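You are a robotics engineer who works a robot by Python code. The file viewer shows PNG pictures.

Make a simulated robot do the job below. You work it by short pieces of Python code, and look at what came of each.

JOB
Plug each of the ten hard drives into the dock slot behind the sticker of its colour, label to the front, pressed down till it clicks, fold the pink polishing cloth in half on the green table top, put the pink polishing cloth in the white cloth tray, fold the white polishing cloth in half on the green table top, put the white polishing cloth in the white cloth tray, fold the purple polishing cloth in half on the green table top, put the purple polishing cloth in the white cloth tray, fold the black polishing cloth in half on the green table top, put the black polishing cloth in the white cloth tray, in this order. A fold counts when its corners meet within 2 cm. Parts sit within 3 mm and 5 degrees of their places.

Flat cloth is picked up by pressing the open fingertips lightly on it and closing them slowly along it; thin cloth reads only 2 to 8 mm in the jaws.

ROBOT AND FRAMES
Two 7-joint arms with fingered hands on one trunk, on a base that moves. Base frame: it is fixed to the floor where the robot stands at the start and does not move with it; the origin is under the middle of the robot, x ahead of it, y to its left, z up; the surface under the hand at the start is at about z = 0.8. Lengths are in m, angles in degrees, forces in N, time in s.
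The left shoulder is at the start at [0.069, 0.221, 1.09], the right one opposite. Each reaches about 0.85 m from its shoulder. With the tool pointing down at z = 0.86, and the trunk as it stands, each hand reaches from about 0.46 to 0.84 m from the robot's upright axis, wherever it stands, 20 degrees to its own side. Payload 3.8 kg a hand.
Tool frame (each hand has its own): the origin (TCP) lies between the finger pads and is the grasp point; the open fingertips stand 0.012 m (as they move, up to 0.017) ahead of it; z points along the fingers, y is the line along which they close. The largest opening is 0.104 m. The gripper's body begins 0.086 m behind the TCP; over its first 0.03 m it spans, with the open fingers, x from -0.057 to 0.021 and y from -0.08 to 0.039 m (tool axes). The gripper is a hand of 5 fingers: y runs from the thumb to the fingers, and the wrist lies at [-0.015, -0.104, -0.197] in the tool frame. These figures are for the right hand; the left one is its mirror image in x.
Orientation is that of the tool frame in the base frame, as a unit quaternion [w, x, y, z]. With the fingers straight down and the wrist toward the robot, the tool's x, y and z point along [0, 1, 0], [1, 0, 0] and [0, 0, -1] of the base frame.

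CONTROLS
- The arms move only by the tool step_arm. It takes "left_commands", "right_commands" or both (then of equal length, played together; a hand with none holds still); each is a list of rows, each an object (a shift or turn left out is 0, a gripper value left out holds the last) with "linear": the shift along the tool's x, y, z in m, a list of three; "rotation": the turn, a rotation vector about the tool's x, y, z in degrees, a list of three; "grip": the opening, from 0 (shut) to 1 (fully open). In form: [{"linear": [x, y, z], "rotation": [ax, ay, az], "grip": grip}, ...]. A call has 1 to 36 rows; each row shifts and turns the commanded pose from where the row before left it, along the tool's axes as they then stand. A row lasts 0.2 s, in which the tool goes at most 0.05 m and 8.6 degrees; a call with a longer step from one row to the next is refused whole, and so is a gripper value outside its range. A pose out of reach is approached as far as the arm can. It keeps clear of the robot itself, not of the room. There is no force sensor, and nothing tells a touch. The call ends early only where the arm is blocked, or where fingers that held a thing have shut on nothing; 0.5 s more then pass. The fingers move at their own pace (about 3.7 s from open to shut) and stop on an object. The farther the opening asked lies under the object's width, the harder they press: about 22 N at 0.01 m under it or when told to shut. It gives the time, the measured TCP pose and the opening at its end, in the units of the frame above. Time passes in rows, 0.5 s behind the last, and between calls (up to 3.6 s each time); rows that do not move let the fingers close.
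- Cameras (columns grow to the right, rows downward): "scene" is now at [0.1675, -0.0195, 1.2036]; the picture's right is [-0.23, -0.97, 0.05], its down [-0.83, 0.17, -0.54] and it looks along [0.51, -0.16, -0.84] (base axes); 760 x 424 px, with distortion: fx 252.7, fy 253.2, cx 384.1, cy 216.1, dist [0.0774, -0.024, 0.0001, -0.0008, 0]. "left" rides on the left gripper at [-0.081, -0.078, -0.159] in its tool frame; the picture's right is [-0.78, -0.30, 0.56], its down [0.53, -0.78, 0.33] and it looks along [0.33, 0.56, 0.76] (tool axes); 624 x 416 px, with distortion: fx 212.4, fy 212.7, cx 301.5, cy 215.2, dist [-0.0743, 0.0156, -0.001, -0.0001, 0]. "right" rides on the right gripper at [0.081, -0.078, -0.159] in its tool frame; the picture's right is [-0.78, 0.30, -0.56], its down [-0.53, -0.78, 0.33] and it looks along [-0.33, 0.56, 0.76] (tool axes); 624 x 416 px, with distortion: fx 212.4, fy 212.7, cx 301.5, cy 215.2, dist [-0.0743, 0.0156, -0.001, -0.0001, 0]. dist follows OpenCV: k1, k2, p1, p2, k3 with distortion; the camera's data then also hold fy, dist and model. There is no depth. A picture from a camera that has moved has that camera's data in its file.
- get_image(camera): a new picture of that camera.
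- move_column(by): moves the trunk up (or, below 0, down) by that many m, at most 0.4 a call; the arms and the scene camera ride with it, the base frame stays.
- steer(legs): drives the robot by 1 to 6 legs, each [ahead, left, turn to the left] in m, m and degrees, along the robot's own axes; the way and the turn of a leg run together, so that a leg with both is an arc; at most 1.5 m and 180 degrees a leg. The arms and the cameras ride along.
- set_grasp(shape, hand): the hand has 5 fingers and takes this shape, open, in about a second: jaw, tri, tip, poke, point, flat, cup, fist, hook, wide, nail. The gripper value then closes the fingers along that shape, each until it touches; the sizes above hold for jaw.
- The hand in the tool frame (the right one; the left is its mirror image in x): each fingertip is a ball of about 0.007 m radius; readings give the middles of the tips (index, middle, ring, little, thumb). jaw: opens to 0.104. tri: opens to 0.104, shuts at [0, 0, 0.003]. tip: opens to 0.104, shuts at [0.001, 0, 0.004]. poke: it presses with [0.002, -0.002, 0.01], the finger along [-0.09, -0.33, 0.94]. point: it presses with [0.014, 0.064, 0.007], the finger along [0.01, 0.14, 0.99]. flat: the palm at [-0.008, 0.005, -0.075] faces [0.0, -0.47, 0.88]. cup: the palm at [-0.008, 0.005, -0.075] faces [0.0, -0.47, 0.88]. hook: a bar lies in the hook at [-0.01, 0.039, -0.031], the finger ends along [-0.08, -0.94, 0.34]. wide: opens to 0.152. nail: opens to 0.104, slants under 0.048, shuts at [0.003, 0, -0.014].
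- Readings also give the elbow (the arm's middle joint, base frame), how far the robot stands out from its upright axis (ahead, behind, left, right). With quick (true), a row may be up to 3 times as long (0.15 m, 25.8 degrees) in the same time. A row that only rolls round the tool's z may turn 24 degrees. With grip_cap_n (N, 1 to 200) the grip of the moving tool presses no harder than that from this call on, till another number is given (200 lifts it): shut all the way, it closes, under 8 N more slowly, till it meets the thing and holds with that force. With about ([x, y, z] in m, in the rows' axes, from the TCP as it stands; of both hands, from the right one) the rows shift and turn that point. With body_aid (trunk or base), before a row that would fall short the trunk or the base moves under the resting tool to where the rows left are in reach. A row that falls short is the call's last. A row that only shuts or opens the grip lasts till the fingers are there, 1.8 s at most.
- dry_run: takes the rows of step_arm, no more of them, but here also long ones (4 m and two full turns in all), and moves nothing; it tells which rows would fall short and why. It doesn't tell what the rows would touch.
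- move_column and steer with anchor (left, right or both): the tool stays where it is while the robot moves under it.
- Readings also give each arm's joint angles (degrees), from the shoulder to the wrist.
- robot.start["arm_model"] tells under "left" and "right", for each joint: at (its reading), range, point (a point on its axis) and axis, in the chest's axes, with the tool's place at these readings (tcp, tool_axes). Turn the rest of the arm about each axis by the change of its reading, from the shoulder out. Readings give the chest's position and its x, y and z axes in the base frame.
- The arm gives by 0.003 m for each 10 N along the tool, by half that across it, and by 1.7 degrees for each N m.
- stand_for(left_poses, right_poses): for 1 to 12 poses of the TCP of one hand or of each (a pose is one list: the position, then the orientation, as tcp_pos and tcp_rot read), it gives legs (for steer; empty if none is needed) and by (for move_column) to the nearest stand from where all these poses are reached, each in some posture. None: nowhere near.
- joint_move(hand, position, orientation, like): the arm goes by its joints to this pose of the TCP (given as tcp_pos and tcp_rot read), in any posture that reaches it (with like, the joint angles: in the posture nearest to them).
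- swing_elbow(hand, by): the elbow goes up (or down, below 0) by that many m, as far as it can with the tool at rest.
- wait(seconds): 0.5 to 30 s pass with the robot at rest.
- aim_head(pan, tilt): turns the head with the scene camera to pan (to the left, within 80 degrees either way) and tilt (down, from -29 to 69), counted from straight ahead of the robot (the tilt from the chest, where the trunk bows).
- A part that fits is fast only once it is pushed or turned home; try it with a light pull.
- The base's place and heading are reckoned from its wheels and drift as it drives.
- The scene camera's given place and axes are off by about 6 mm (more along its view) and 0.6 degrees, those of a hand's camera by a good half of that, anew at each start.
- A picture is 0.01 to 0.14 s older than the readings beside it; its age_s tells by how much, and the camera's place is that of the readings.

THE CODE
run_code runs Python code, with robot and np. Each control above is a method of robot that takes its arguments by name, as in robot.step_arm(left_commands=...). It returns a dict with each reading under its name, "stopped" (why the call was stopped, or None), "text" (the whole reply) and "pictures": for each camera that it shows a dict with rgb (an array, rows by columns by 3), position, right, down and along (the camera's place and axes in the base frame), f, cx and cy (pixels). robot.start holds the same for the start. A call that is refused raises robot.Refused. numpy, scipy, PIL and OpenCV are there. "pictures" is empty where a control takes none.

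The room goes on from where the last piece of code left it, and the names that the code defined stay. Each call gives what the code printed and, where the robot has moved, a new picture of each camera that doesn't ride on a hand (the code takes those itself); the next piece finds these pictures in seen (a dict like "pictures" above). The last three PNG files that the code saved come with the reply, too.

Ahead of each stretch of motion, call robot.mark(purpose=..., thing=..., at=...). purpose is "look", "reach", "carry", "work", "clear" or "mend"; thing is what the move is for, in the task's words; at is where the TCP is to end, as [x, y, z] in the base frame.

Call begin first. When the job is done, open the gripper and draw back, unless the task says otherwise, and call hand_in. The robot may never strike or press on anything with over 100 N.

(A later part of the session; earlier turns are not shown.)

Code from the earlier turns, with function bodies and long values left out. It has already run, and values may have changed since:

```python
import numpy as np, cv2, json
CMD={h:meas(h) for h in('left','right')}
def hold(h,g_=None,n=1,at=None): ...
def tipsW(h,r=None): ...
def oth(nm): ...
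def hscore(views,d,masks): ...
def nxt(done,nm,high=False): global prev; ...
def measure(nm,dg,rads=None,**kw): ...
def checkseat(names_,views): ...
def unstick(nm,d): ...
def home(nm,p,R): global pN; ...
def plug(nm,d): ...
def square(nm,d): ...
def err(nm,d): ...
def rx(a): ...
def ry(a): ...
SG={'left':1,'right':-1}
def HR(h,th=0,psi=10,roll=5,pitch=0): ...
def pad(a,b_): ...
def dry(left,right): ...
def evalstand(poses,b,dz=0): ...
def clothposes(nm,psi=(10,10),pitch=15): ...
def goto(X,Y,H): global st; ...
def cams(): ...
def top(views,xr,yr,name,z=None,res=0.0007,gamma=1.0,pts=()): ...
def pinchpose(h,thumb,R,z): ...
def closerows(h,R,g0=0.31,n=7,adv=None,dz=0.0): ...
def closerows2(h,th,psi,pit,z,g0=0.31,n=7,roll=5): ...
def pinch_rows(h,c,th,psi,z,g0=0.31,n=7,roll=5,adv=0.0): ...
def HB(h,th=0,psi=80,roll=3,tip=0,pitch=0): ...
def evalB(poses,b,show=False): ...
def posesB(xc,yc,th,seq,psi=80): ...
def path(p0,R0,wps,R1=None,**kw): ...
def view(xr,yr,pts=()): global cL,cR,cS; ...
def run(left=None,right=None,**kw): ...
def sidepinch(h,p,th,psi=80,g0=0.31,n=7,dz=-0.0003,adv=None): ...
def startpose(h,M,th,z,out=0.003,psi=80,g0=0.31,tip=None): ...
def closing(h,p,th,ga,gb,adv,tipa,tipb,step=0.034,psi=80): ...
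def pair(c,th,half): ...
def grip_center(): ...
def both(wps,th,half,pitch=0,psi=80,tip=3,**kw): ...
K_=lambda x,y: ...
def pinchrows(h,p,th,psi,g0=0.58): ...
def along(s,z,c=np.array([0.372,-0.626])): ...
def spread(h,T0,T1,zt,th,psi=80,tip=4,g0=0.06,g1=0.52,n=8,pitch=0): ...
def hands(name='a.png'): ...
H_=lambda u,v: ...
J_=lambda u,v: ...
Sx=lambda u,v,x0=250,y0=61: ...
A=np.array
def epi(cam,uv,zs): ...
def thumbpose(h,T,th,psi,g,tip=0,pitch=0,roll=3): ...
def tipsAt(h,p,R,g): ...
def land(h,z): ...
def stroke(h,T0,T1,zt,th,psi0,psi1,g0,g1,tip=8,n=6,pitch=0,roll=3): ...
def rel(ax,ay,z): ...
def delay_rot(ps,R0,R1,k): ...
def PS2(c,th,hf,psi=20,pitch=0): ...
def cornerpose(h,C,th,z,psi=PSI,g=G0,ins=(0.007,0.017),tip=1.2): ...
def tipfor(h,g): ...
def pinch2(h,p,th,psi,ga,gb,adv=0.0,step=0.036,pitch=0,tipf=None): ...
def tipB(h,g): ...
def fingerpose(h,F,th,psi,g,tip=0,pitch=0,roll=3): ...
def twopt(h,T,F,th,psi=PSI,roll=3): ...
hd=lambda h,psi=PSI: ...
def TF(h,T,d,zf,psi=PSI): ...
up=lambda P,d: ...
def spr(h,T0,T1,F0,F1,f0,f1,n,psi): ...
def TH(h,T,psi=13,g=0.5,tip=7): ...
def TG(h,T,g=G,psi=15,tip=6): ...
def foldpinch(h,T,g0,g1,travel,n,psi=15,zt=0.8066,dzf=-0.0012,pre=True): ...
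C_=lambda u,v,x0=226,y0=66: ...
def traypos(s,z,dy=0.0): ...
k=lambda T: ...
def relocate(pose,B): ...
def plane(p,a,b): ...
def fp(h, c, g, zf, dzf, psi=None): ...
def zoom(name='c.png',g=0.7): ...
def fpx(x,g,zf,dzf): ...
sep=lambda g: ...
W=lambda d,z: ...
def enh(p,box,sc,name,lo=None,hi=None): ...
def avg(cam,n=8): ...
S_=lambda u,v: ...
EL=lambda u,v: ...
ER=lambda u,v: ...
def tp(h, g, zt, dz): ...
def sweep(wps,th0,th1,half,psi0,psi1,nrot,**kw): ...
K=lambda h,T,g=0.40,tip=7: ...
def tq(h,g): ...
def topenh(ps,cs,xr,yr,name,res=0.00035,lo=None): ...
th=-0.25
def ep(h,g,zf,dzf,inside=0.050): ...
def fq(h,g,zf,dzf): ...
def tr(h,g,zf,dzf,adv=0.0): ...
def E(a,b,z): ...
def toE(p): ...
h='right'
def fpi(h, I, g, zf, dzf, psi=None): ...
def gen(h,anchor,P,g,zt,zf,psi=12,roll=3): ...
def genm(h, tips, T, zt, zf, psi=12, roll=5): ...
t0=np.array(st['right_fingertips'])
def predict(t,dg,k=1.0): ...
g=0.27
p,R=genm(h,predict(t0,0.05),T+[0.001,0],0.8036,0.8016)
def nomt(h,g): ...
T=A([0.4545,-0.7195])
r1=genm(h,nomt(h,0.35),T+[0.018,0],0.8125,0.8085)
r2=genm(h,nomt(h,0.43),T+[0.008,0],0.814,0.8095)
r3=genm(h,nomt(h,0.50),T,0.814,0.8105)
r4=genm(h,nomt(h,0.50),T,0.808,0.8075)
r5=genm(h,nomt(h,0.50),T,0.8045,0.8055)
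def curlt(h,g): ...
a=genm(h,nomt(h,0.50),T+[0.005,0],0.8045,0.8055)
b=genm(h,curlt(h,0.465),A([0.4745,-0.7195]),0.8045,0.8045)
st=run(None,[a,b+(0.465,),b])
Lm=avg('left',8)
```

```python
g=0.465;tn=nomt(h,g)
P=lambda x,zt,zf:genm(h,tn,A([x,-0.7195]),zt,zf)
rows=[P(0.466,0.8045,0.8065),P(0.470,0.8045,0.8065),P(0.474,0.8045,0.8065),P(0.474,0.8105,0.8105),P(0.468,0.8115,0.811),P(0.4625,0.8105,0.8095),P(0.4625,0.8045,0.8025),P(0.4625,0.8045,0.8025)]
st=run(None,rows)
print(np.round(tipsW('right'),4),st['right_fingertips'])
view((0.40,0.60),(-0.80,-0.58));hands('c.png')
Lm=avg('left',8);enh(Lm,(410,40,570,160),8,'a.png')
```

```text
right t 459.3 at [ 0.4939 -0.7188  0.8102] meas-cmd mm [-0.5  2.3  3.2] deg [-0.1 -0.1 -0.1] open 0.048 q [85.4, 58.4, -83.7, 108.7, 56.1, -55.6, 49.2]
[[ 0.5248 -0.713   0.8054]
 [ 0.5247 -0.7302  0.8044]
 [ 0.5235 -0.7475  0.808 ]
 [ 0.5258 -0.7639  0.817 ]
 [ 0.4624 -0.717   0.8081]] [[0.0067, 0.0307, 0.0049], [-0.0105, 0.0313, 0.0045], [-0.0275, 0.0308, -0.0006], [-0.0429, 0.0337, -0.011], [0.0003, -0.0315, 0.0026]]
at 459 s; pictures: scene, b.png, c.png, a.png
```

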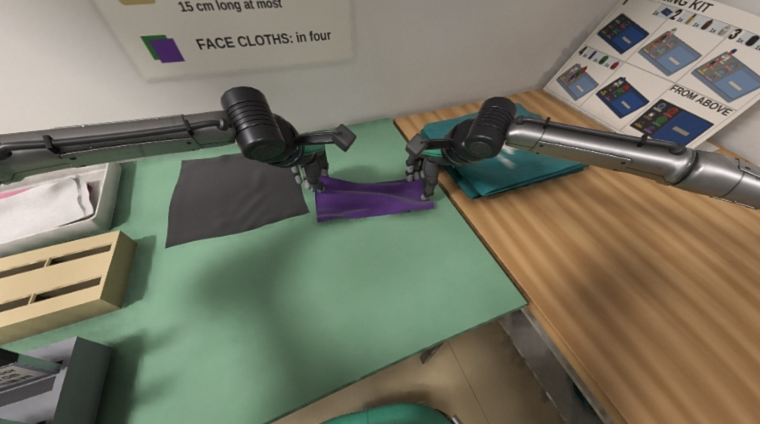

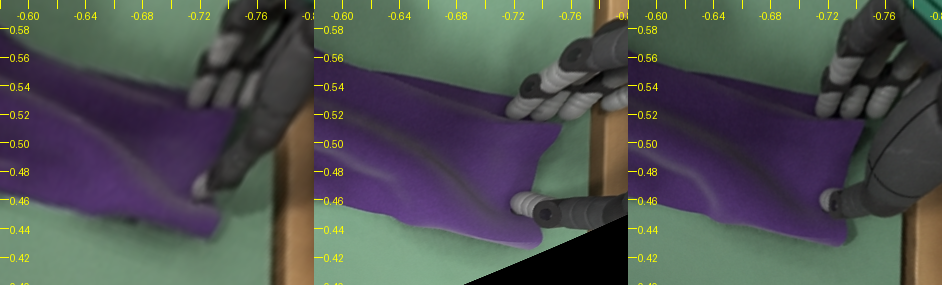

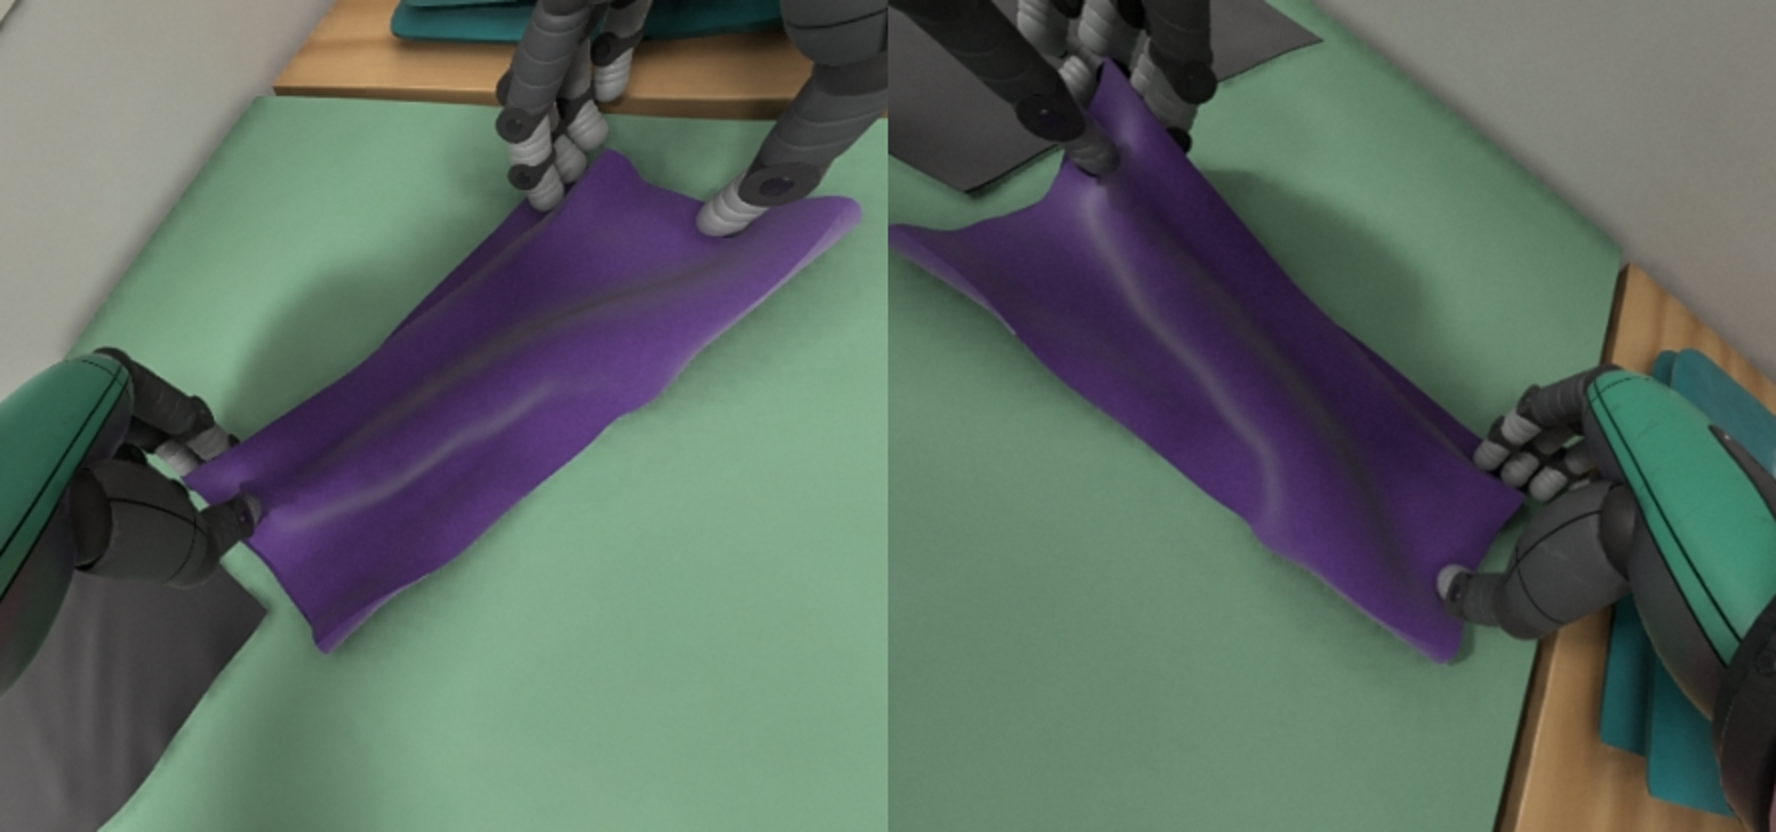

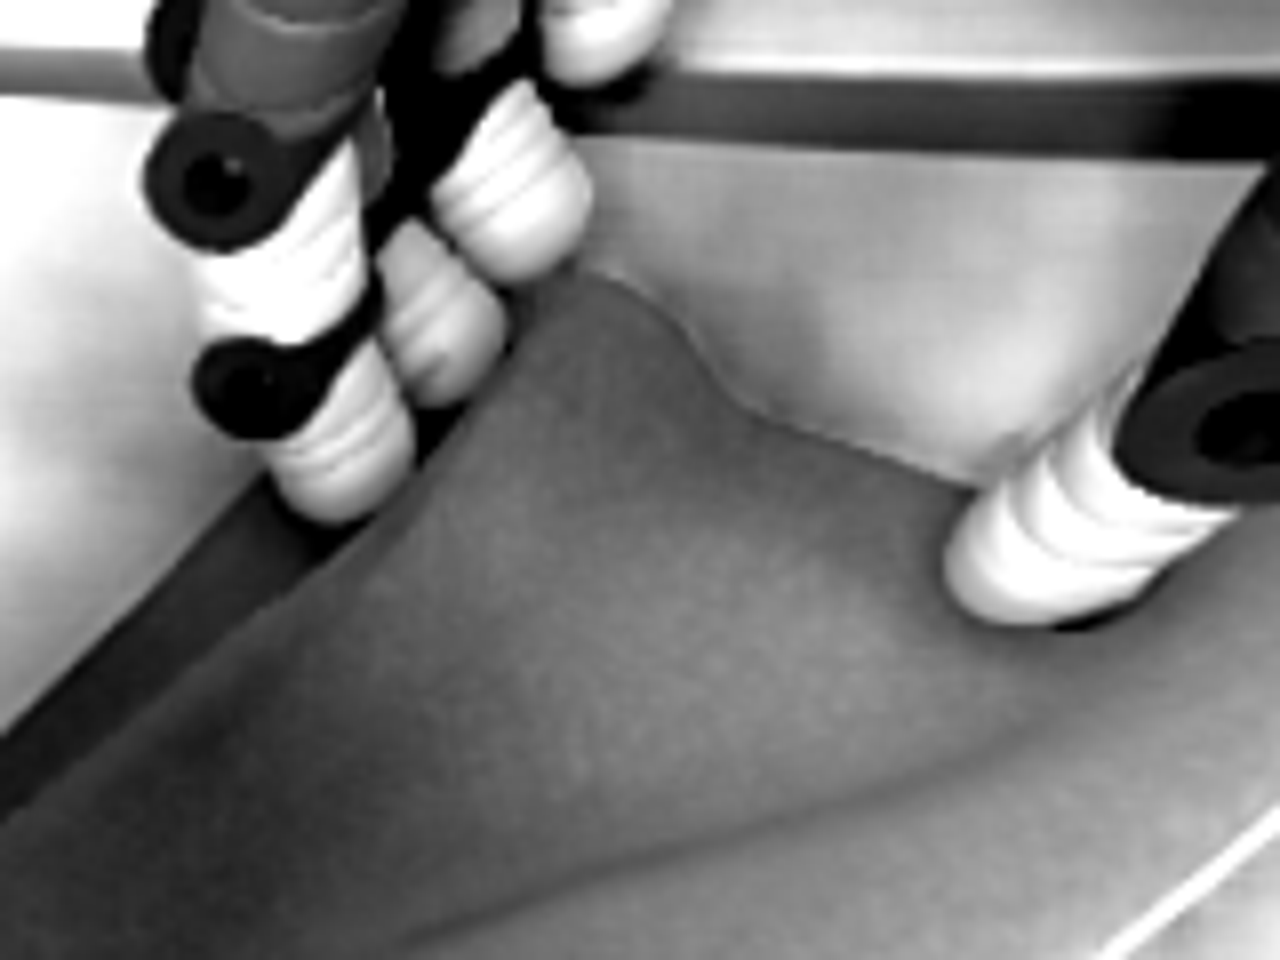

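```python
st=run(None,hold(h,0.43,1))
t1=np.array(st['right_fingertips']);print(np.round(tipsW('right'),4),t1)
Tn=tipsW('right')[4][:2]+[0.0005,-0.0023]
a=genm(h,t1,Tn,0.8040,0.8022)
st=run(None,[a,a])
print(np.round(tipsW('right'),4),st['right_fingertips'])
view((0.40,0.60),(-0.80,-0.58))
Lm=avg('left',8);enh(Lm,(410,40,570,160),8,'a.png')
```

```text
right t 460.2 at [ 0.4945 -0.7189  0.8101] meas-cmd mm [0.1 2.2 3.1] deg [-0.2 -0.3 -0.1] open 0.0393 q [85.4, 58.4, -83.8, 108.6, 55.9, -55.5, 49.2]
[[ 0.5201 -0.7135  0.8073]
 [ 0.5225 -0.7305  0.8046]
 [ 0.5161 -0.7469  0.8075]
 [ 0.5184 -0.7642  0.8182]
 [ 0.4726 -0.7176  0.8086]] [[ 0.0062  0.0254  0.0031]
 [-0.0108  0.0285  0.0043]
 [-0.0272  0.0228  0.0001]
 [-0.0434  0.0257 -0.0121]
 [ 0.0002 -0.0219  0.0017]]
right t 461.1 at [ 0.4941 -0.7191  0.8099] meas-cmd mm [-0.9  2.1  4. ] deg [ 0.1  0.3 -0. ] open 0.0369 q [84.9, 58.9, -83.7, 109.2, 55.0, -54.5, 49.7]
[[ 0.5192 -0.7136  0.806 ]
 [ 0.5212 -0.7312  0.8062]
 [ 0.5132 -0.7481  0.8071]
 [ 0.5146 -0.764   0.8175]
 [ 0.4708 -0.7181  0.8083]] [[0.0061, 0.0248, 0.0045], [-0.0113, 0.0276, 0.0028], [-0.0283, 0.0203, 0.0003], [-0.0432, 0.0223, -0.0114], [-0.0001, -0.0233, 0.0015]]
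at 461 s; pictures: scene, b.png, c.png, a.png
```

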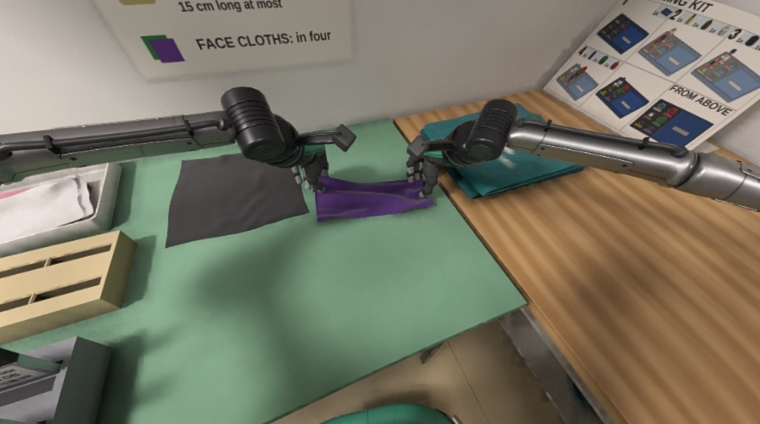

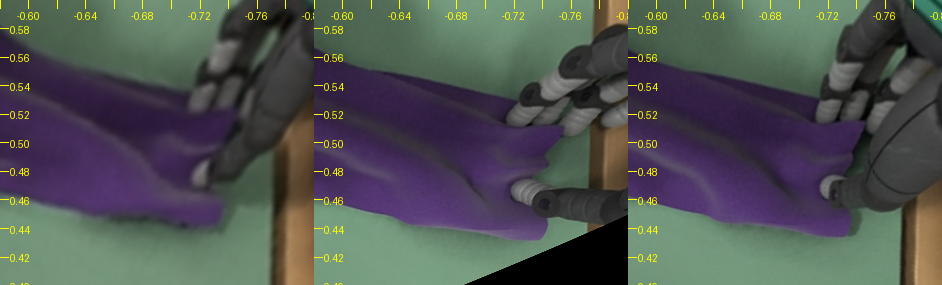

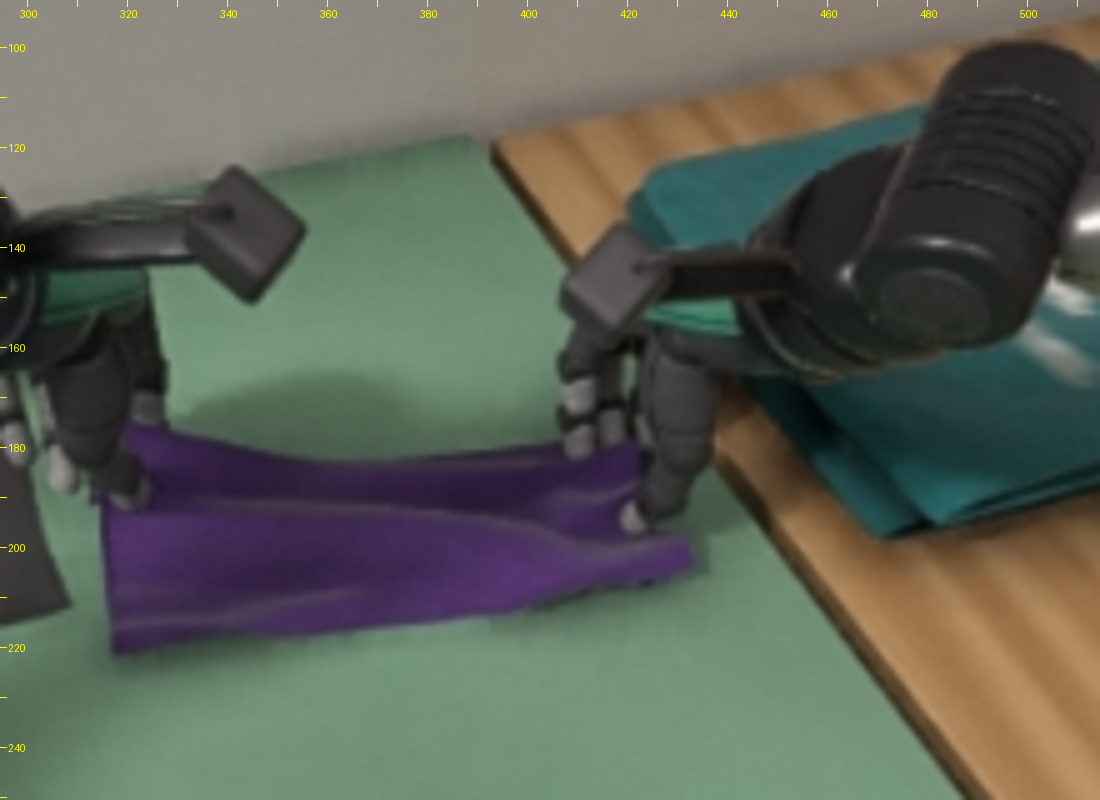

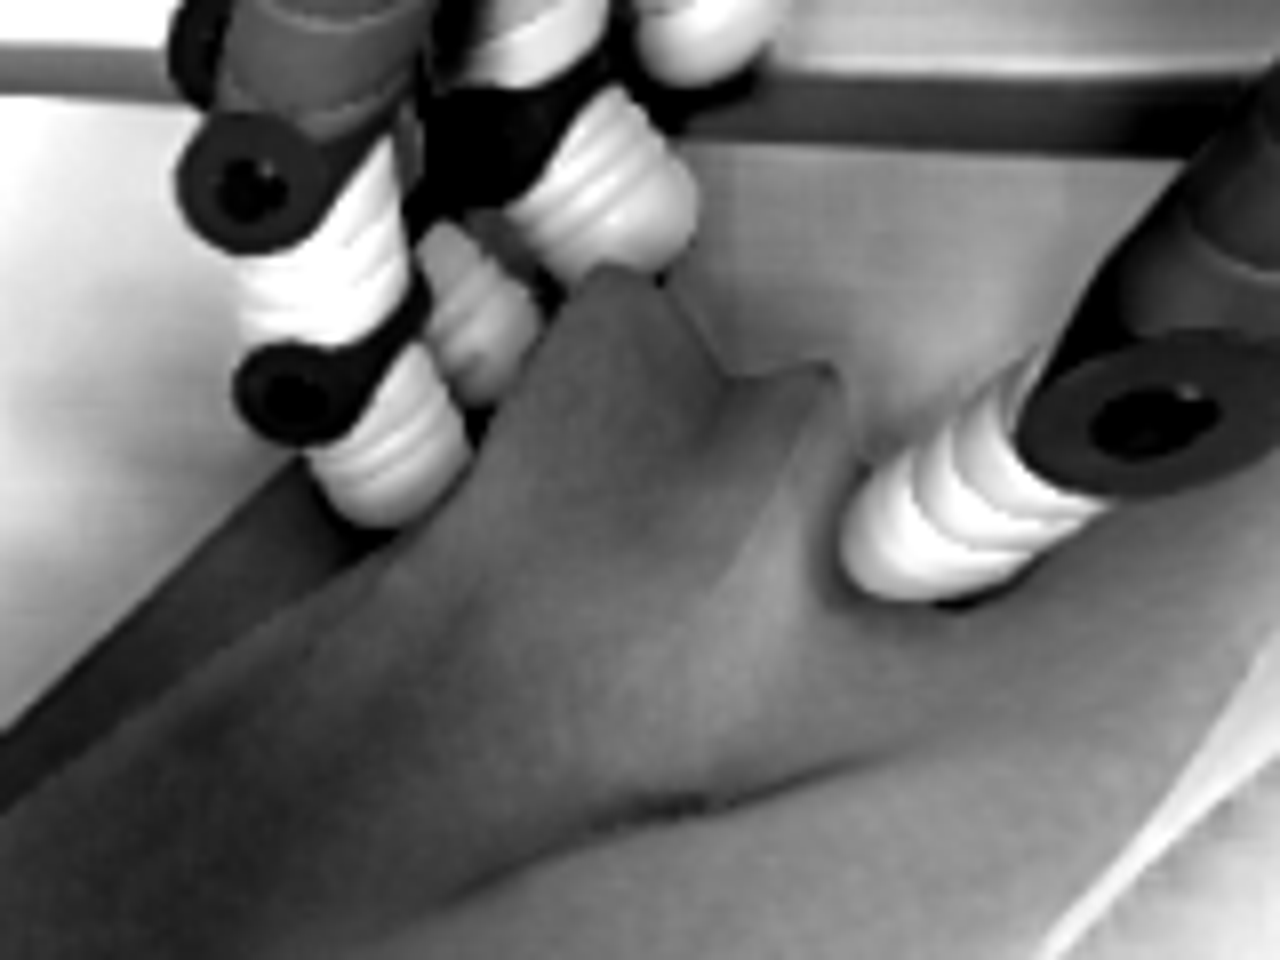

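```python
Tn=A([0.4725,-0.7204]);g=0.43
for k in range(3):
    t1=np.array(st['right_fingertips']);dg=0.06;g-=dg;n=dg*0.052
    t1[4]+=[0,n+0.001,-0.0004];t1[:4]+=[0,-n,0]
    a=genm(h,t1,Tn,0.8040,0.8020)
    st=run(None,[a+(g,)])
    print(round(g,2),np.round(tipsW('right')[[0,1,4]],4).tolist(),st['right_fingertips'][4])
view((0.40,0.60),(-0.80,-0.58));hands('c.png')
Lm=avg('left',8);enh(Lm,(410,40,570,160),8,'a.png')
```

```text
right t 461.9 at [ 0.4917 -0.7191  0.8102] meas-cmd mm [0.1 2.1 4.8] deg [-0.1  0.2 -0.1] open 0.0355 q [84.6, 59.6, -83.7, 110.2, 53.9, -54.4, 50.6]
0.37 [[0.5181, -0.7133, 0.8069], [0.5176, -0.7308, 0.8064], [0.4695, -0.7184, 0.808]] [-0.0004, -0.0222, 0.0018]
right t 462.6 at [ 0.4897 -0.719   0.8096] meas-cmd mm [-0.9  1.9  3.9] deg [-0.1 -0.1 -0.1] open 0.0309 q [84.5, 59.8, -83.7, 110.5, 53.8, -54.3, 50.6]
0.31 [[0.5095, -0.7135, 0.8066], [0.5131, -0.7304, 0.8044], [0.4726, -0.7183, 0.8073]] [-0.0002, -0.0171, 0.002]
right t 463.3 at [ 0.4858 -0.7189  0.8095] meas-cmd mm [0.4 2.  3.5] deg [ 0.1 -0.3  0.1] open 0.0253 q [83.9, 61.1, -83.6, 112.2, 52.4, -53.4, 51.7]
0.25 [[0.5014, -0.7132, 0.8071], [0.5088, -0.7302, 0.8055], [0.4781, -0.7174, 0.8102]] [0.0013, -0.0077, -0.0008]
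at 463 s; pictures: scene, b.png, c.png, a.png
```

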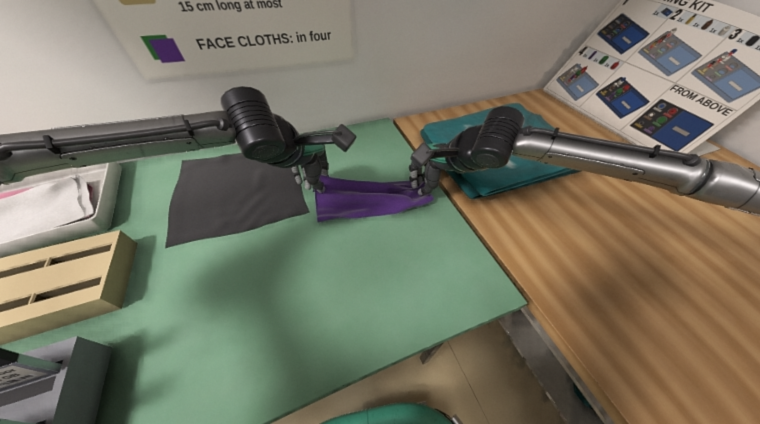

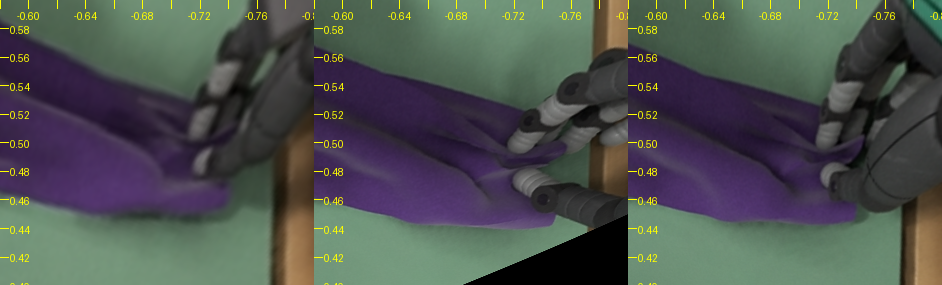

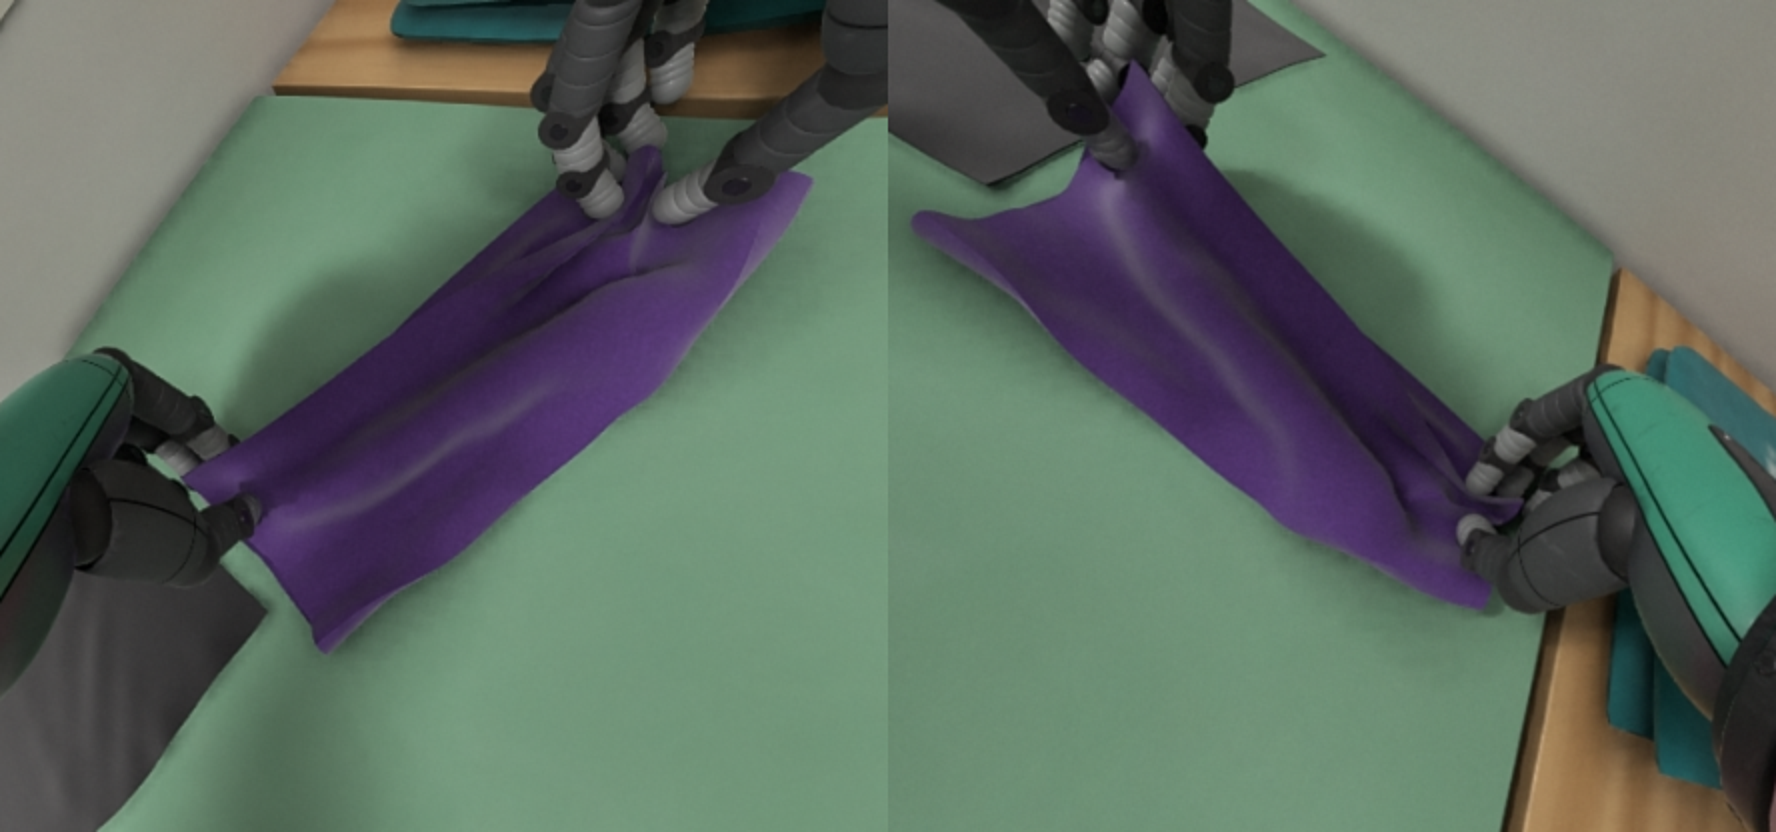

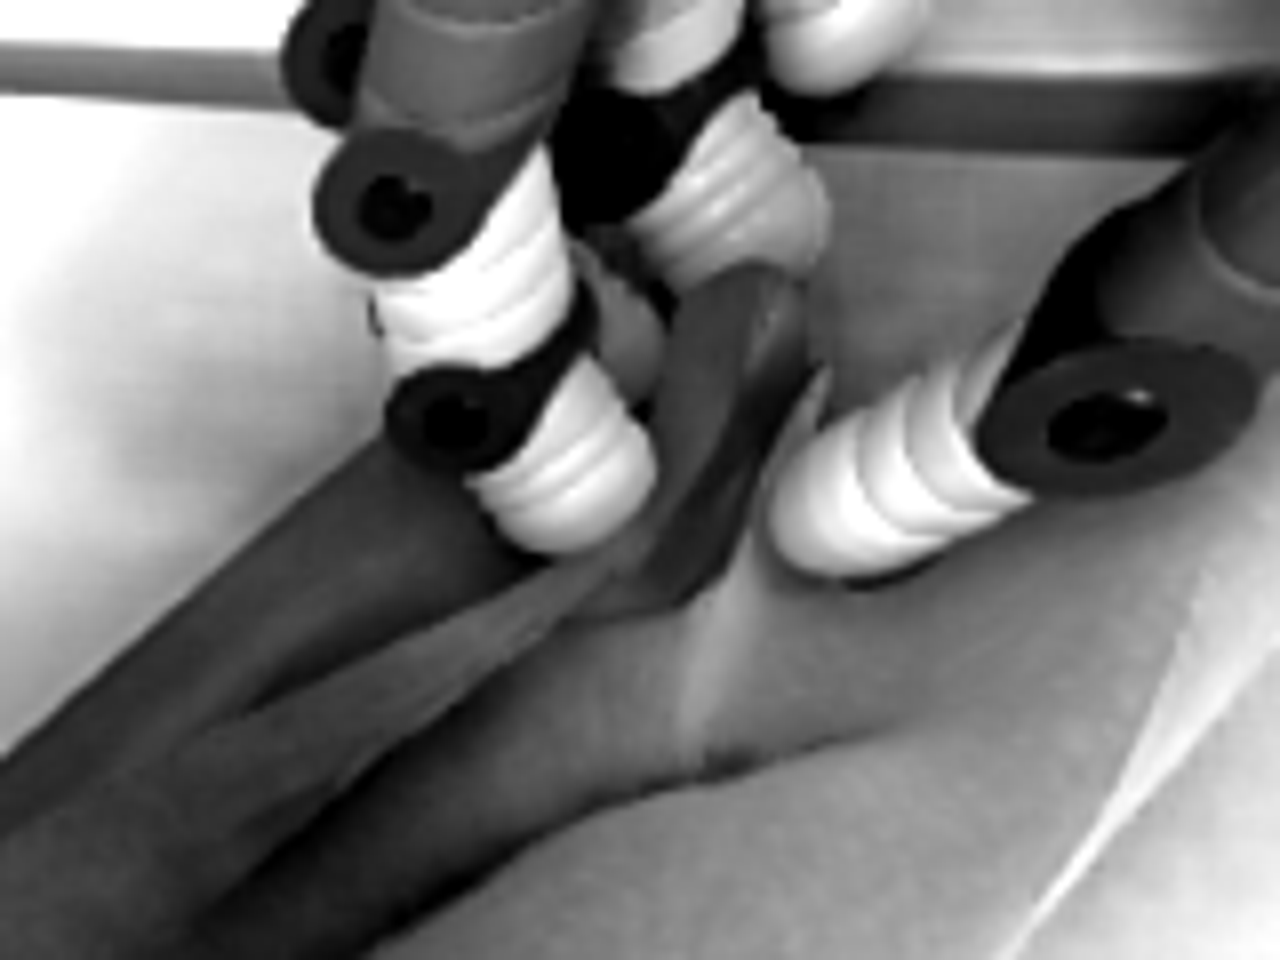

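```python
t1=np.array(st['right_fingertips']);print(t1)
t2=t1.copy();t2[0]=t2[1]
a=genm(h,t2,A([0.478,-0.7197]),0.8042,0.8018,roll=6)
print(np.round(tipsAt(h,*a,0.25),4), np.degrees(np.arcsin(a[1][2,1])))
rows=[a,a]+[(a[0]+A([-d,0,0]),a[1]) for d in (0.004,0.008,0.011)]
st=run(None,rows)
print(np.round(tipsW('right')[[0,1,4]],4).tolist(),st['right_fingertips'])
view((0.40,0.60),(-0.80,-0.58));hands('c.png')
Lm=avg('left',8);enh(Lm,(410,40,570,160),8,'a.png')
```

```text
[[ 0.006   0.0153  0.0034]
 [-0.0108  0.0233  0.0038]
 [-0.0273  0.0169  0.0004]
 [-0.0436  0.0193 -0.0116]
 [ 0.0013 -0.0077 -0.0008]]
[[ 0.5067 -0.7157  0.803 ]
 [ 0.5062 -0.7326  0.8013]
 [ 0.5054 -0.7498  0.8025]
 [ 0.5054 -0.7661  0.814 ]
 [ 0.4652 -0.7201  0.7988]] 6.304674031535266
right t 464.7 at [ 0.4752 -0.719   0.809 ] meas-cmd mm [0.5 2.2 4.9] deg [-0.  -0.4 -0.1] open 0.0228 q [80.8, 65.4, -83.1, 117.3, 44.9, -48.9, 56.8]
[[0.4934, -0.7137, 0.8079], [0.4959, -0.7307, 0.8055], [0.4664, -0.7183, 0.8063]] [[0.0057, 0.0177, 0.0038], [-0.0114, 0.0206, 0.0048], [-0.0278, 0.0146, -0.0004], [-0.0426, 0.0163, -0.0119], [0.0002, -0.0091, 0.0017]]
at 465 s; pictures: scene, b.png, c.png, a.png
```

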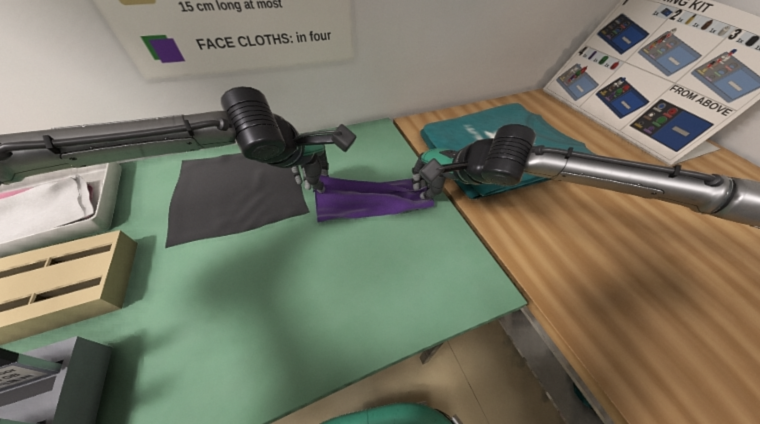

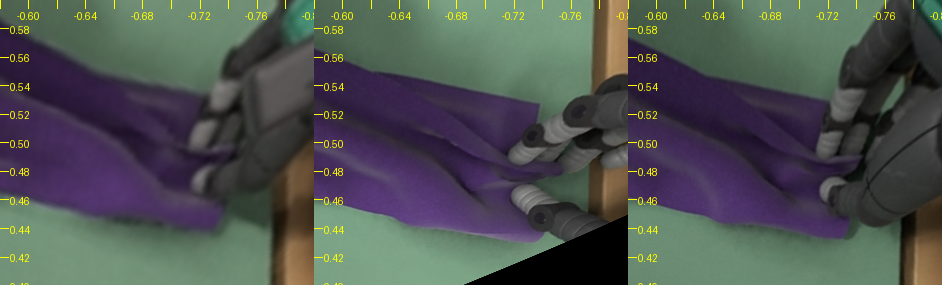

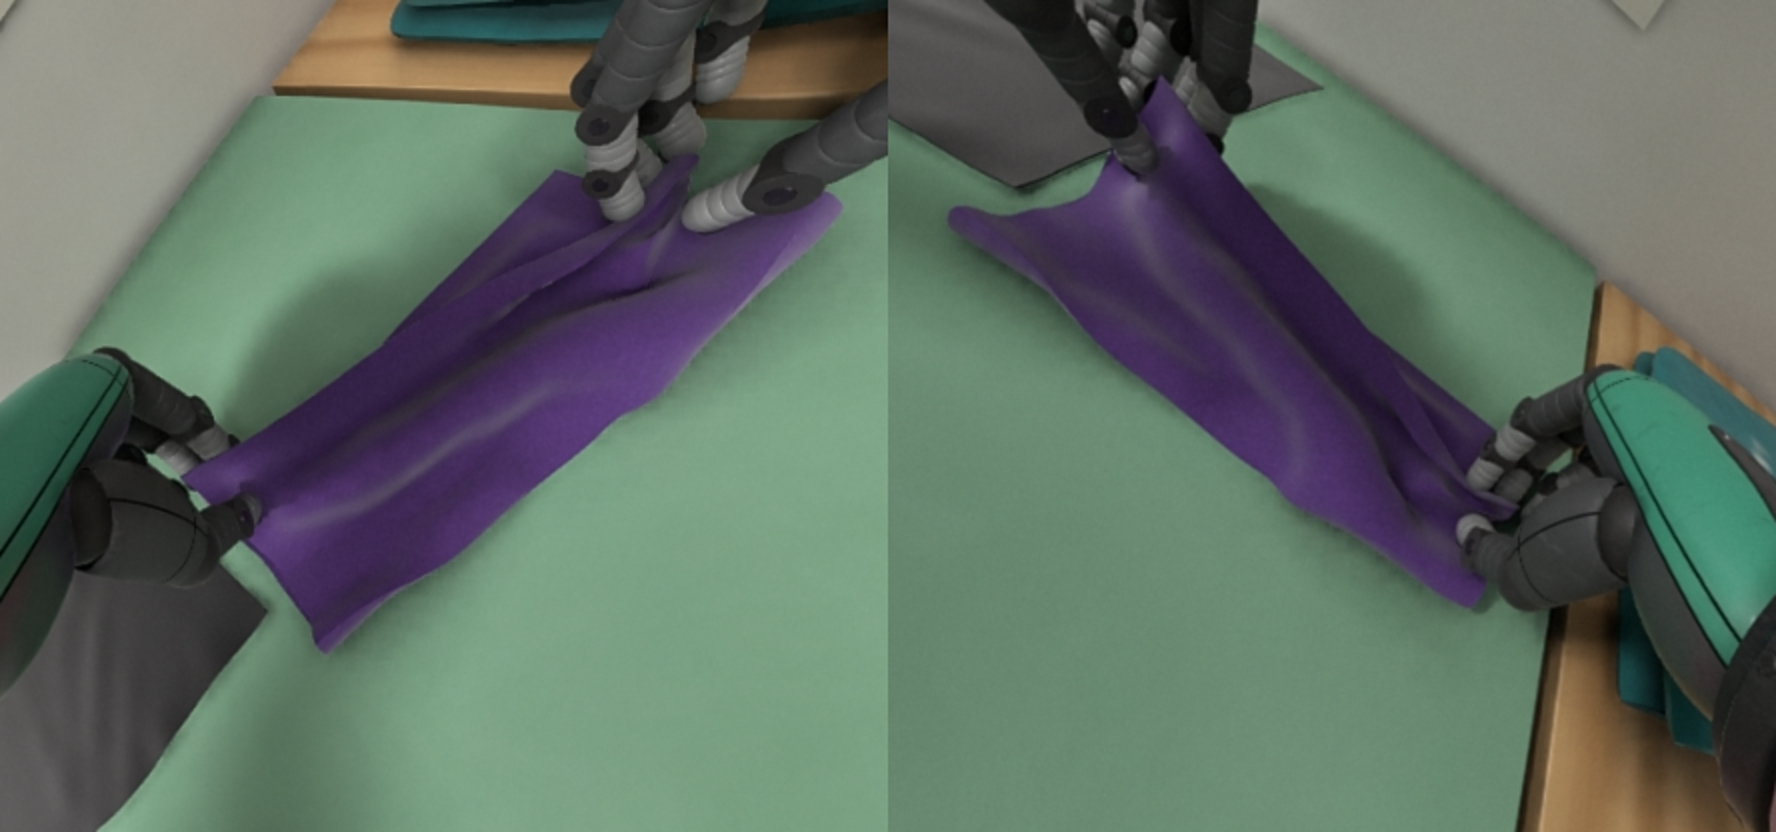

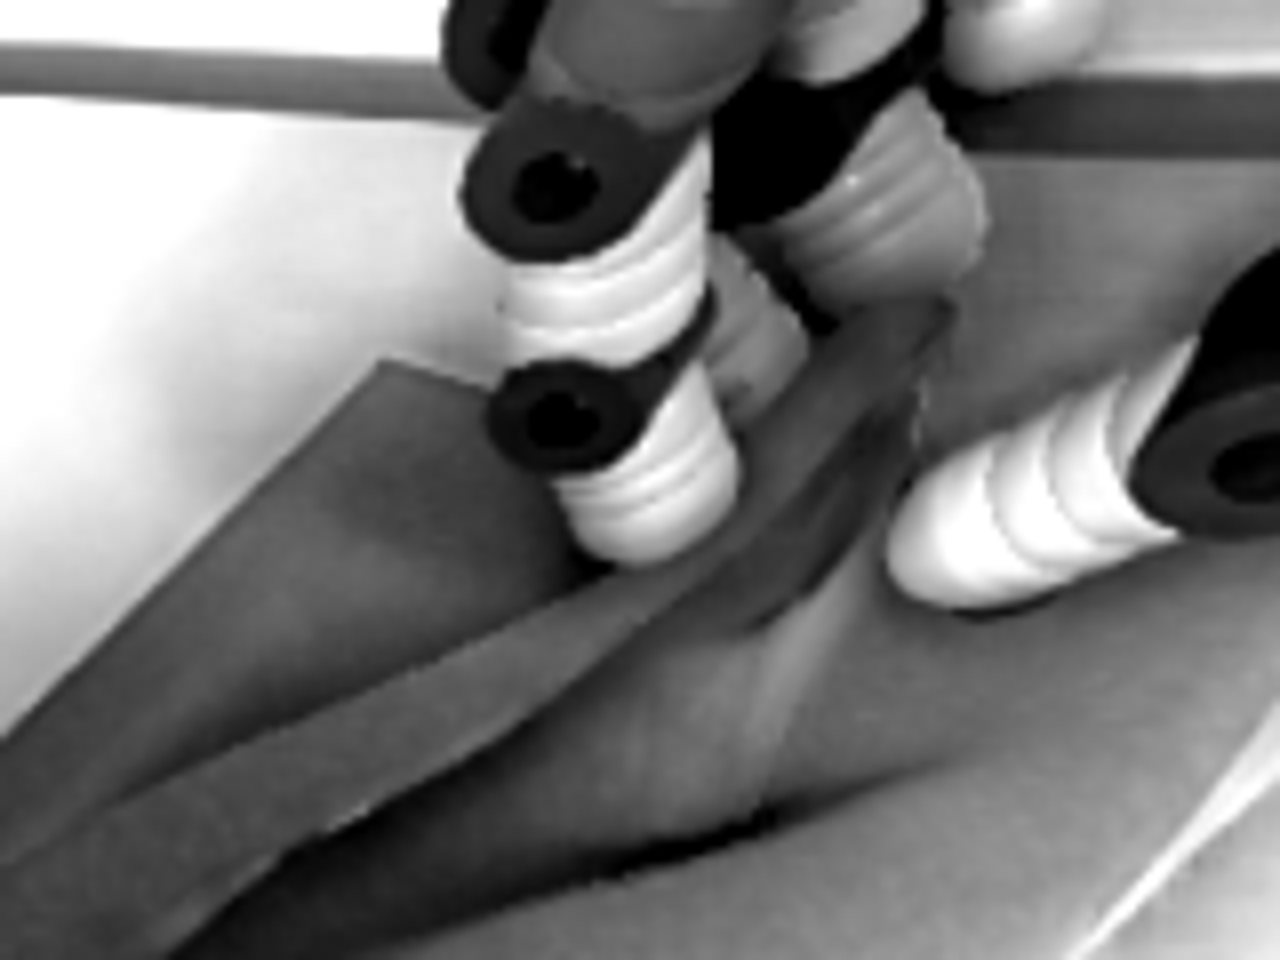

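```python
robot.mark(purpose='mend',thing='purple polishing cloth',at=[0.494,-0.72,0.81])
Tn=A([0.4665,-0.7203])
rows=[genm(h,nomt(h,g),Tn,0.8055,zf,roll=6)+(g,) for g,zf in ((0.28,0.8085),(0.34,0.8085),(0.39,0.8085))]
rows+=[rows[-1][:2]]
st=run(None,rows)
print(np.round(tipsW('right')[[0,1,4]],4).tolist(),st['right_fingertips'])
view((0.40,0.60),(-0.80,-0.58));hands('c.png')
Lm=avg('left',8);enh(Lm,(410,40,570,160),8,'a.png')
```

```text
right t 465.9 at [ 0.493  -0.7197  0.8126] meas-cmd mm [-1.2  2.   2.1] deg [ 0.1 -0.1 -0.1] open 0.0426 q [82.6, 61.6, -82.5, 112.1, 50.6, -51.0, 52.6]
[[0.5203, -0.7147, 0.8107], [0.5198, -0.7315, 0.8096], [0.4624, -0.7177, 0.8074]] [[0.0057, 0.0269, 0.0045], [-0.0111, 0.027, 0.0039], [-0.0283, 0.0279, -0.0001], [-0.0429, 0.0303, -0.012], [0.0004, -0.031, 0.003]]
at 466 s; pictures: scene, b.png, c.png, a.png
```

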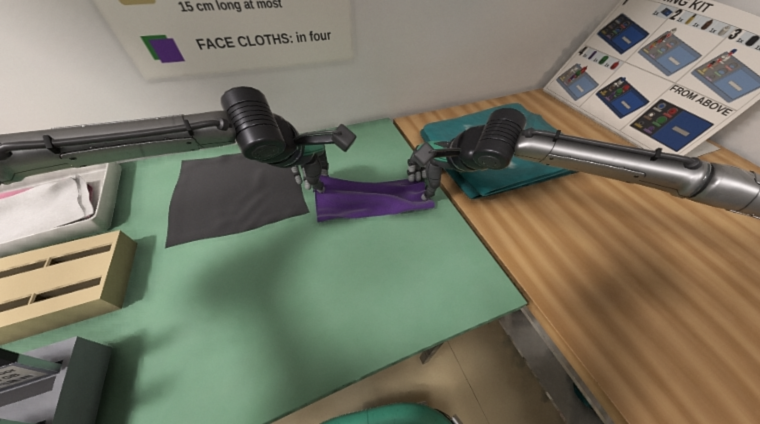

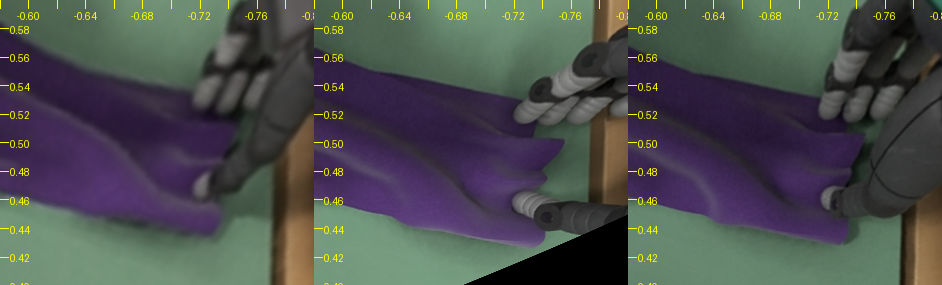

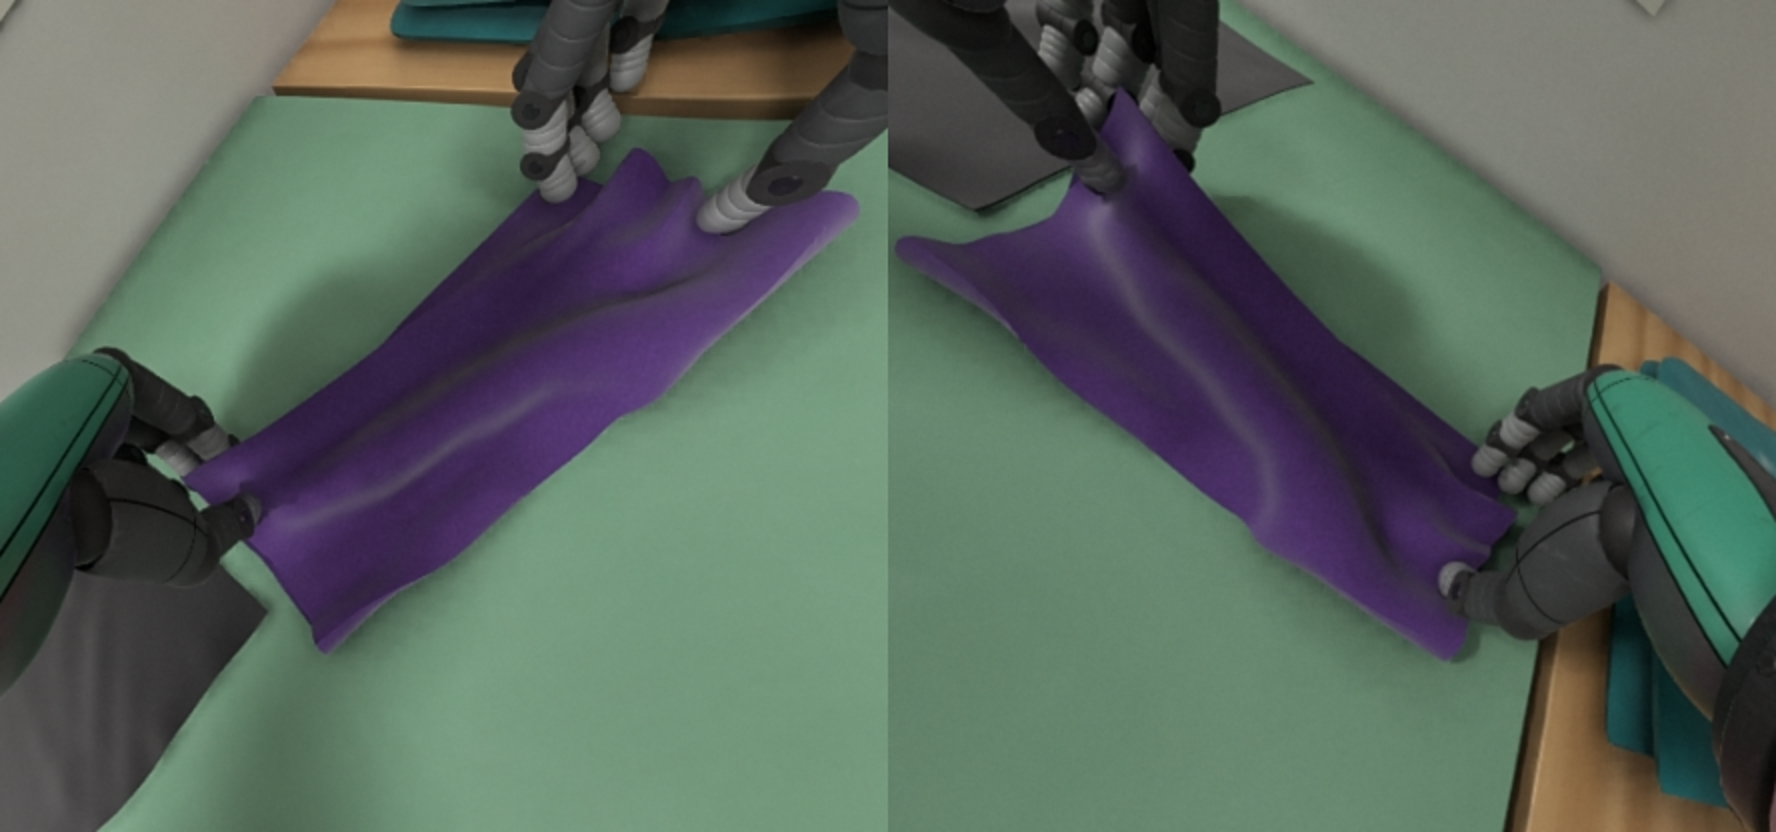

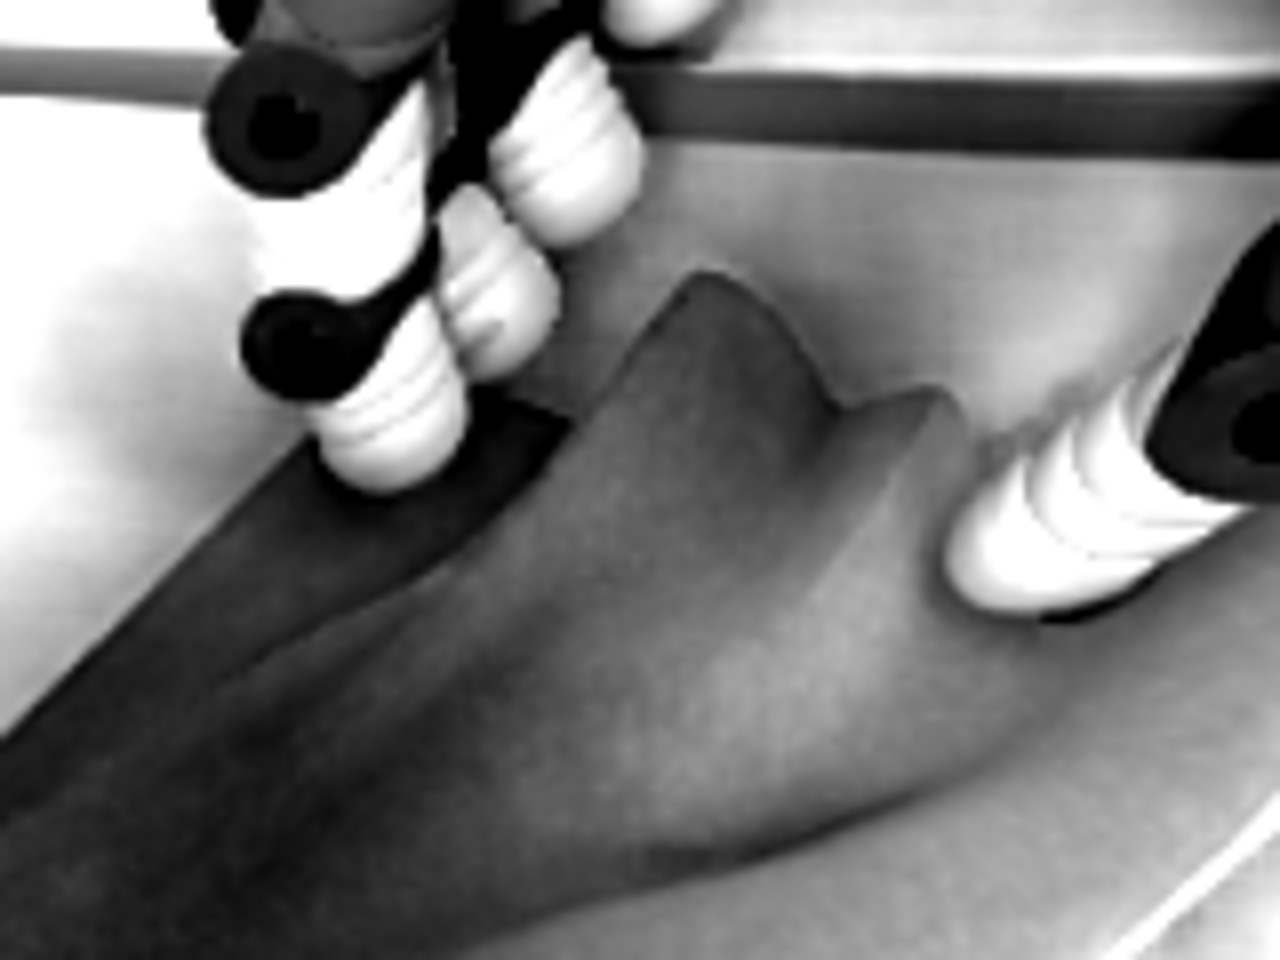

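```python
robot.mark(purpose='reach',thing='purple polishing cloth',at=[0.484,-0.72,0.808])
Tn=A([0.4735,-0.7195])
g=0.335
rows=[genm(h,nomt(h,0.39),A([0.469,-0.720]),0.8048,0.8075,roll=4),genm(h,nomt(h,g),Tn,0.8048,0.8075,roll=2)+(g,),genm(h,nomt(h,g),Tn,0.8048,0.8065,roll=1),genm(h,nomt(h,g),Tn,0.8045,0.8016,roll=1)]
rows+=[rows[-1]]
st=run(None,rows)
print(np.round(tipsW('right')[[0,1,4]],4).tolist(),st['right_fingertips'])
view((0.40,0.60),(-0.80,-0.58))
Lm=avg('left',8);enh(Lm,(410,40,570,160),8,'a.png')
```

```text
right t 467.5 at [ 0.4969 -0.7178  0.8102] meas-cmd mm [-1.8  2.8  3.8] deg [0.1 0.1 0.2] open 0.0347 q [86.8, 55.5, -84.7, 107.1, 55.1, -59.8, 48.6]
[[0.52, -0.7128, 0.8052], [0.5198, -0.7297, 0.8052], [0.4708, -0.7165, 0.8084]] [[0.0058, 0.0231, 0.0041], [-0.0111, 0.0235, 0.0038], [-0.028, 0.0256, 0.0006], [-0.0427, 0.0273, -0.012], [0.0003, -0.026, 0.0029]]
at 468 s; pictures: scene, b.png, c.png, a.png
```

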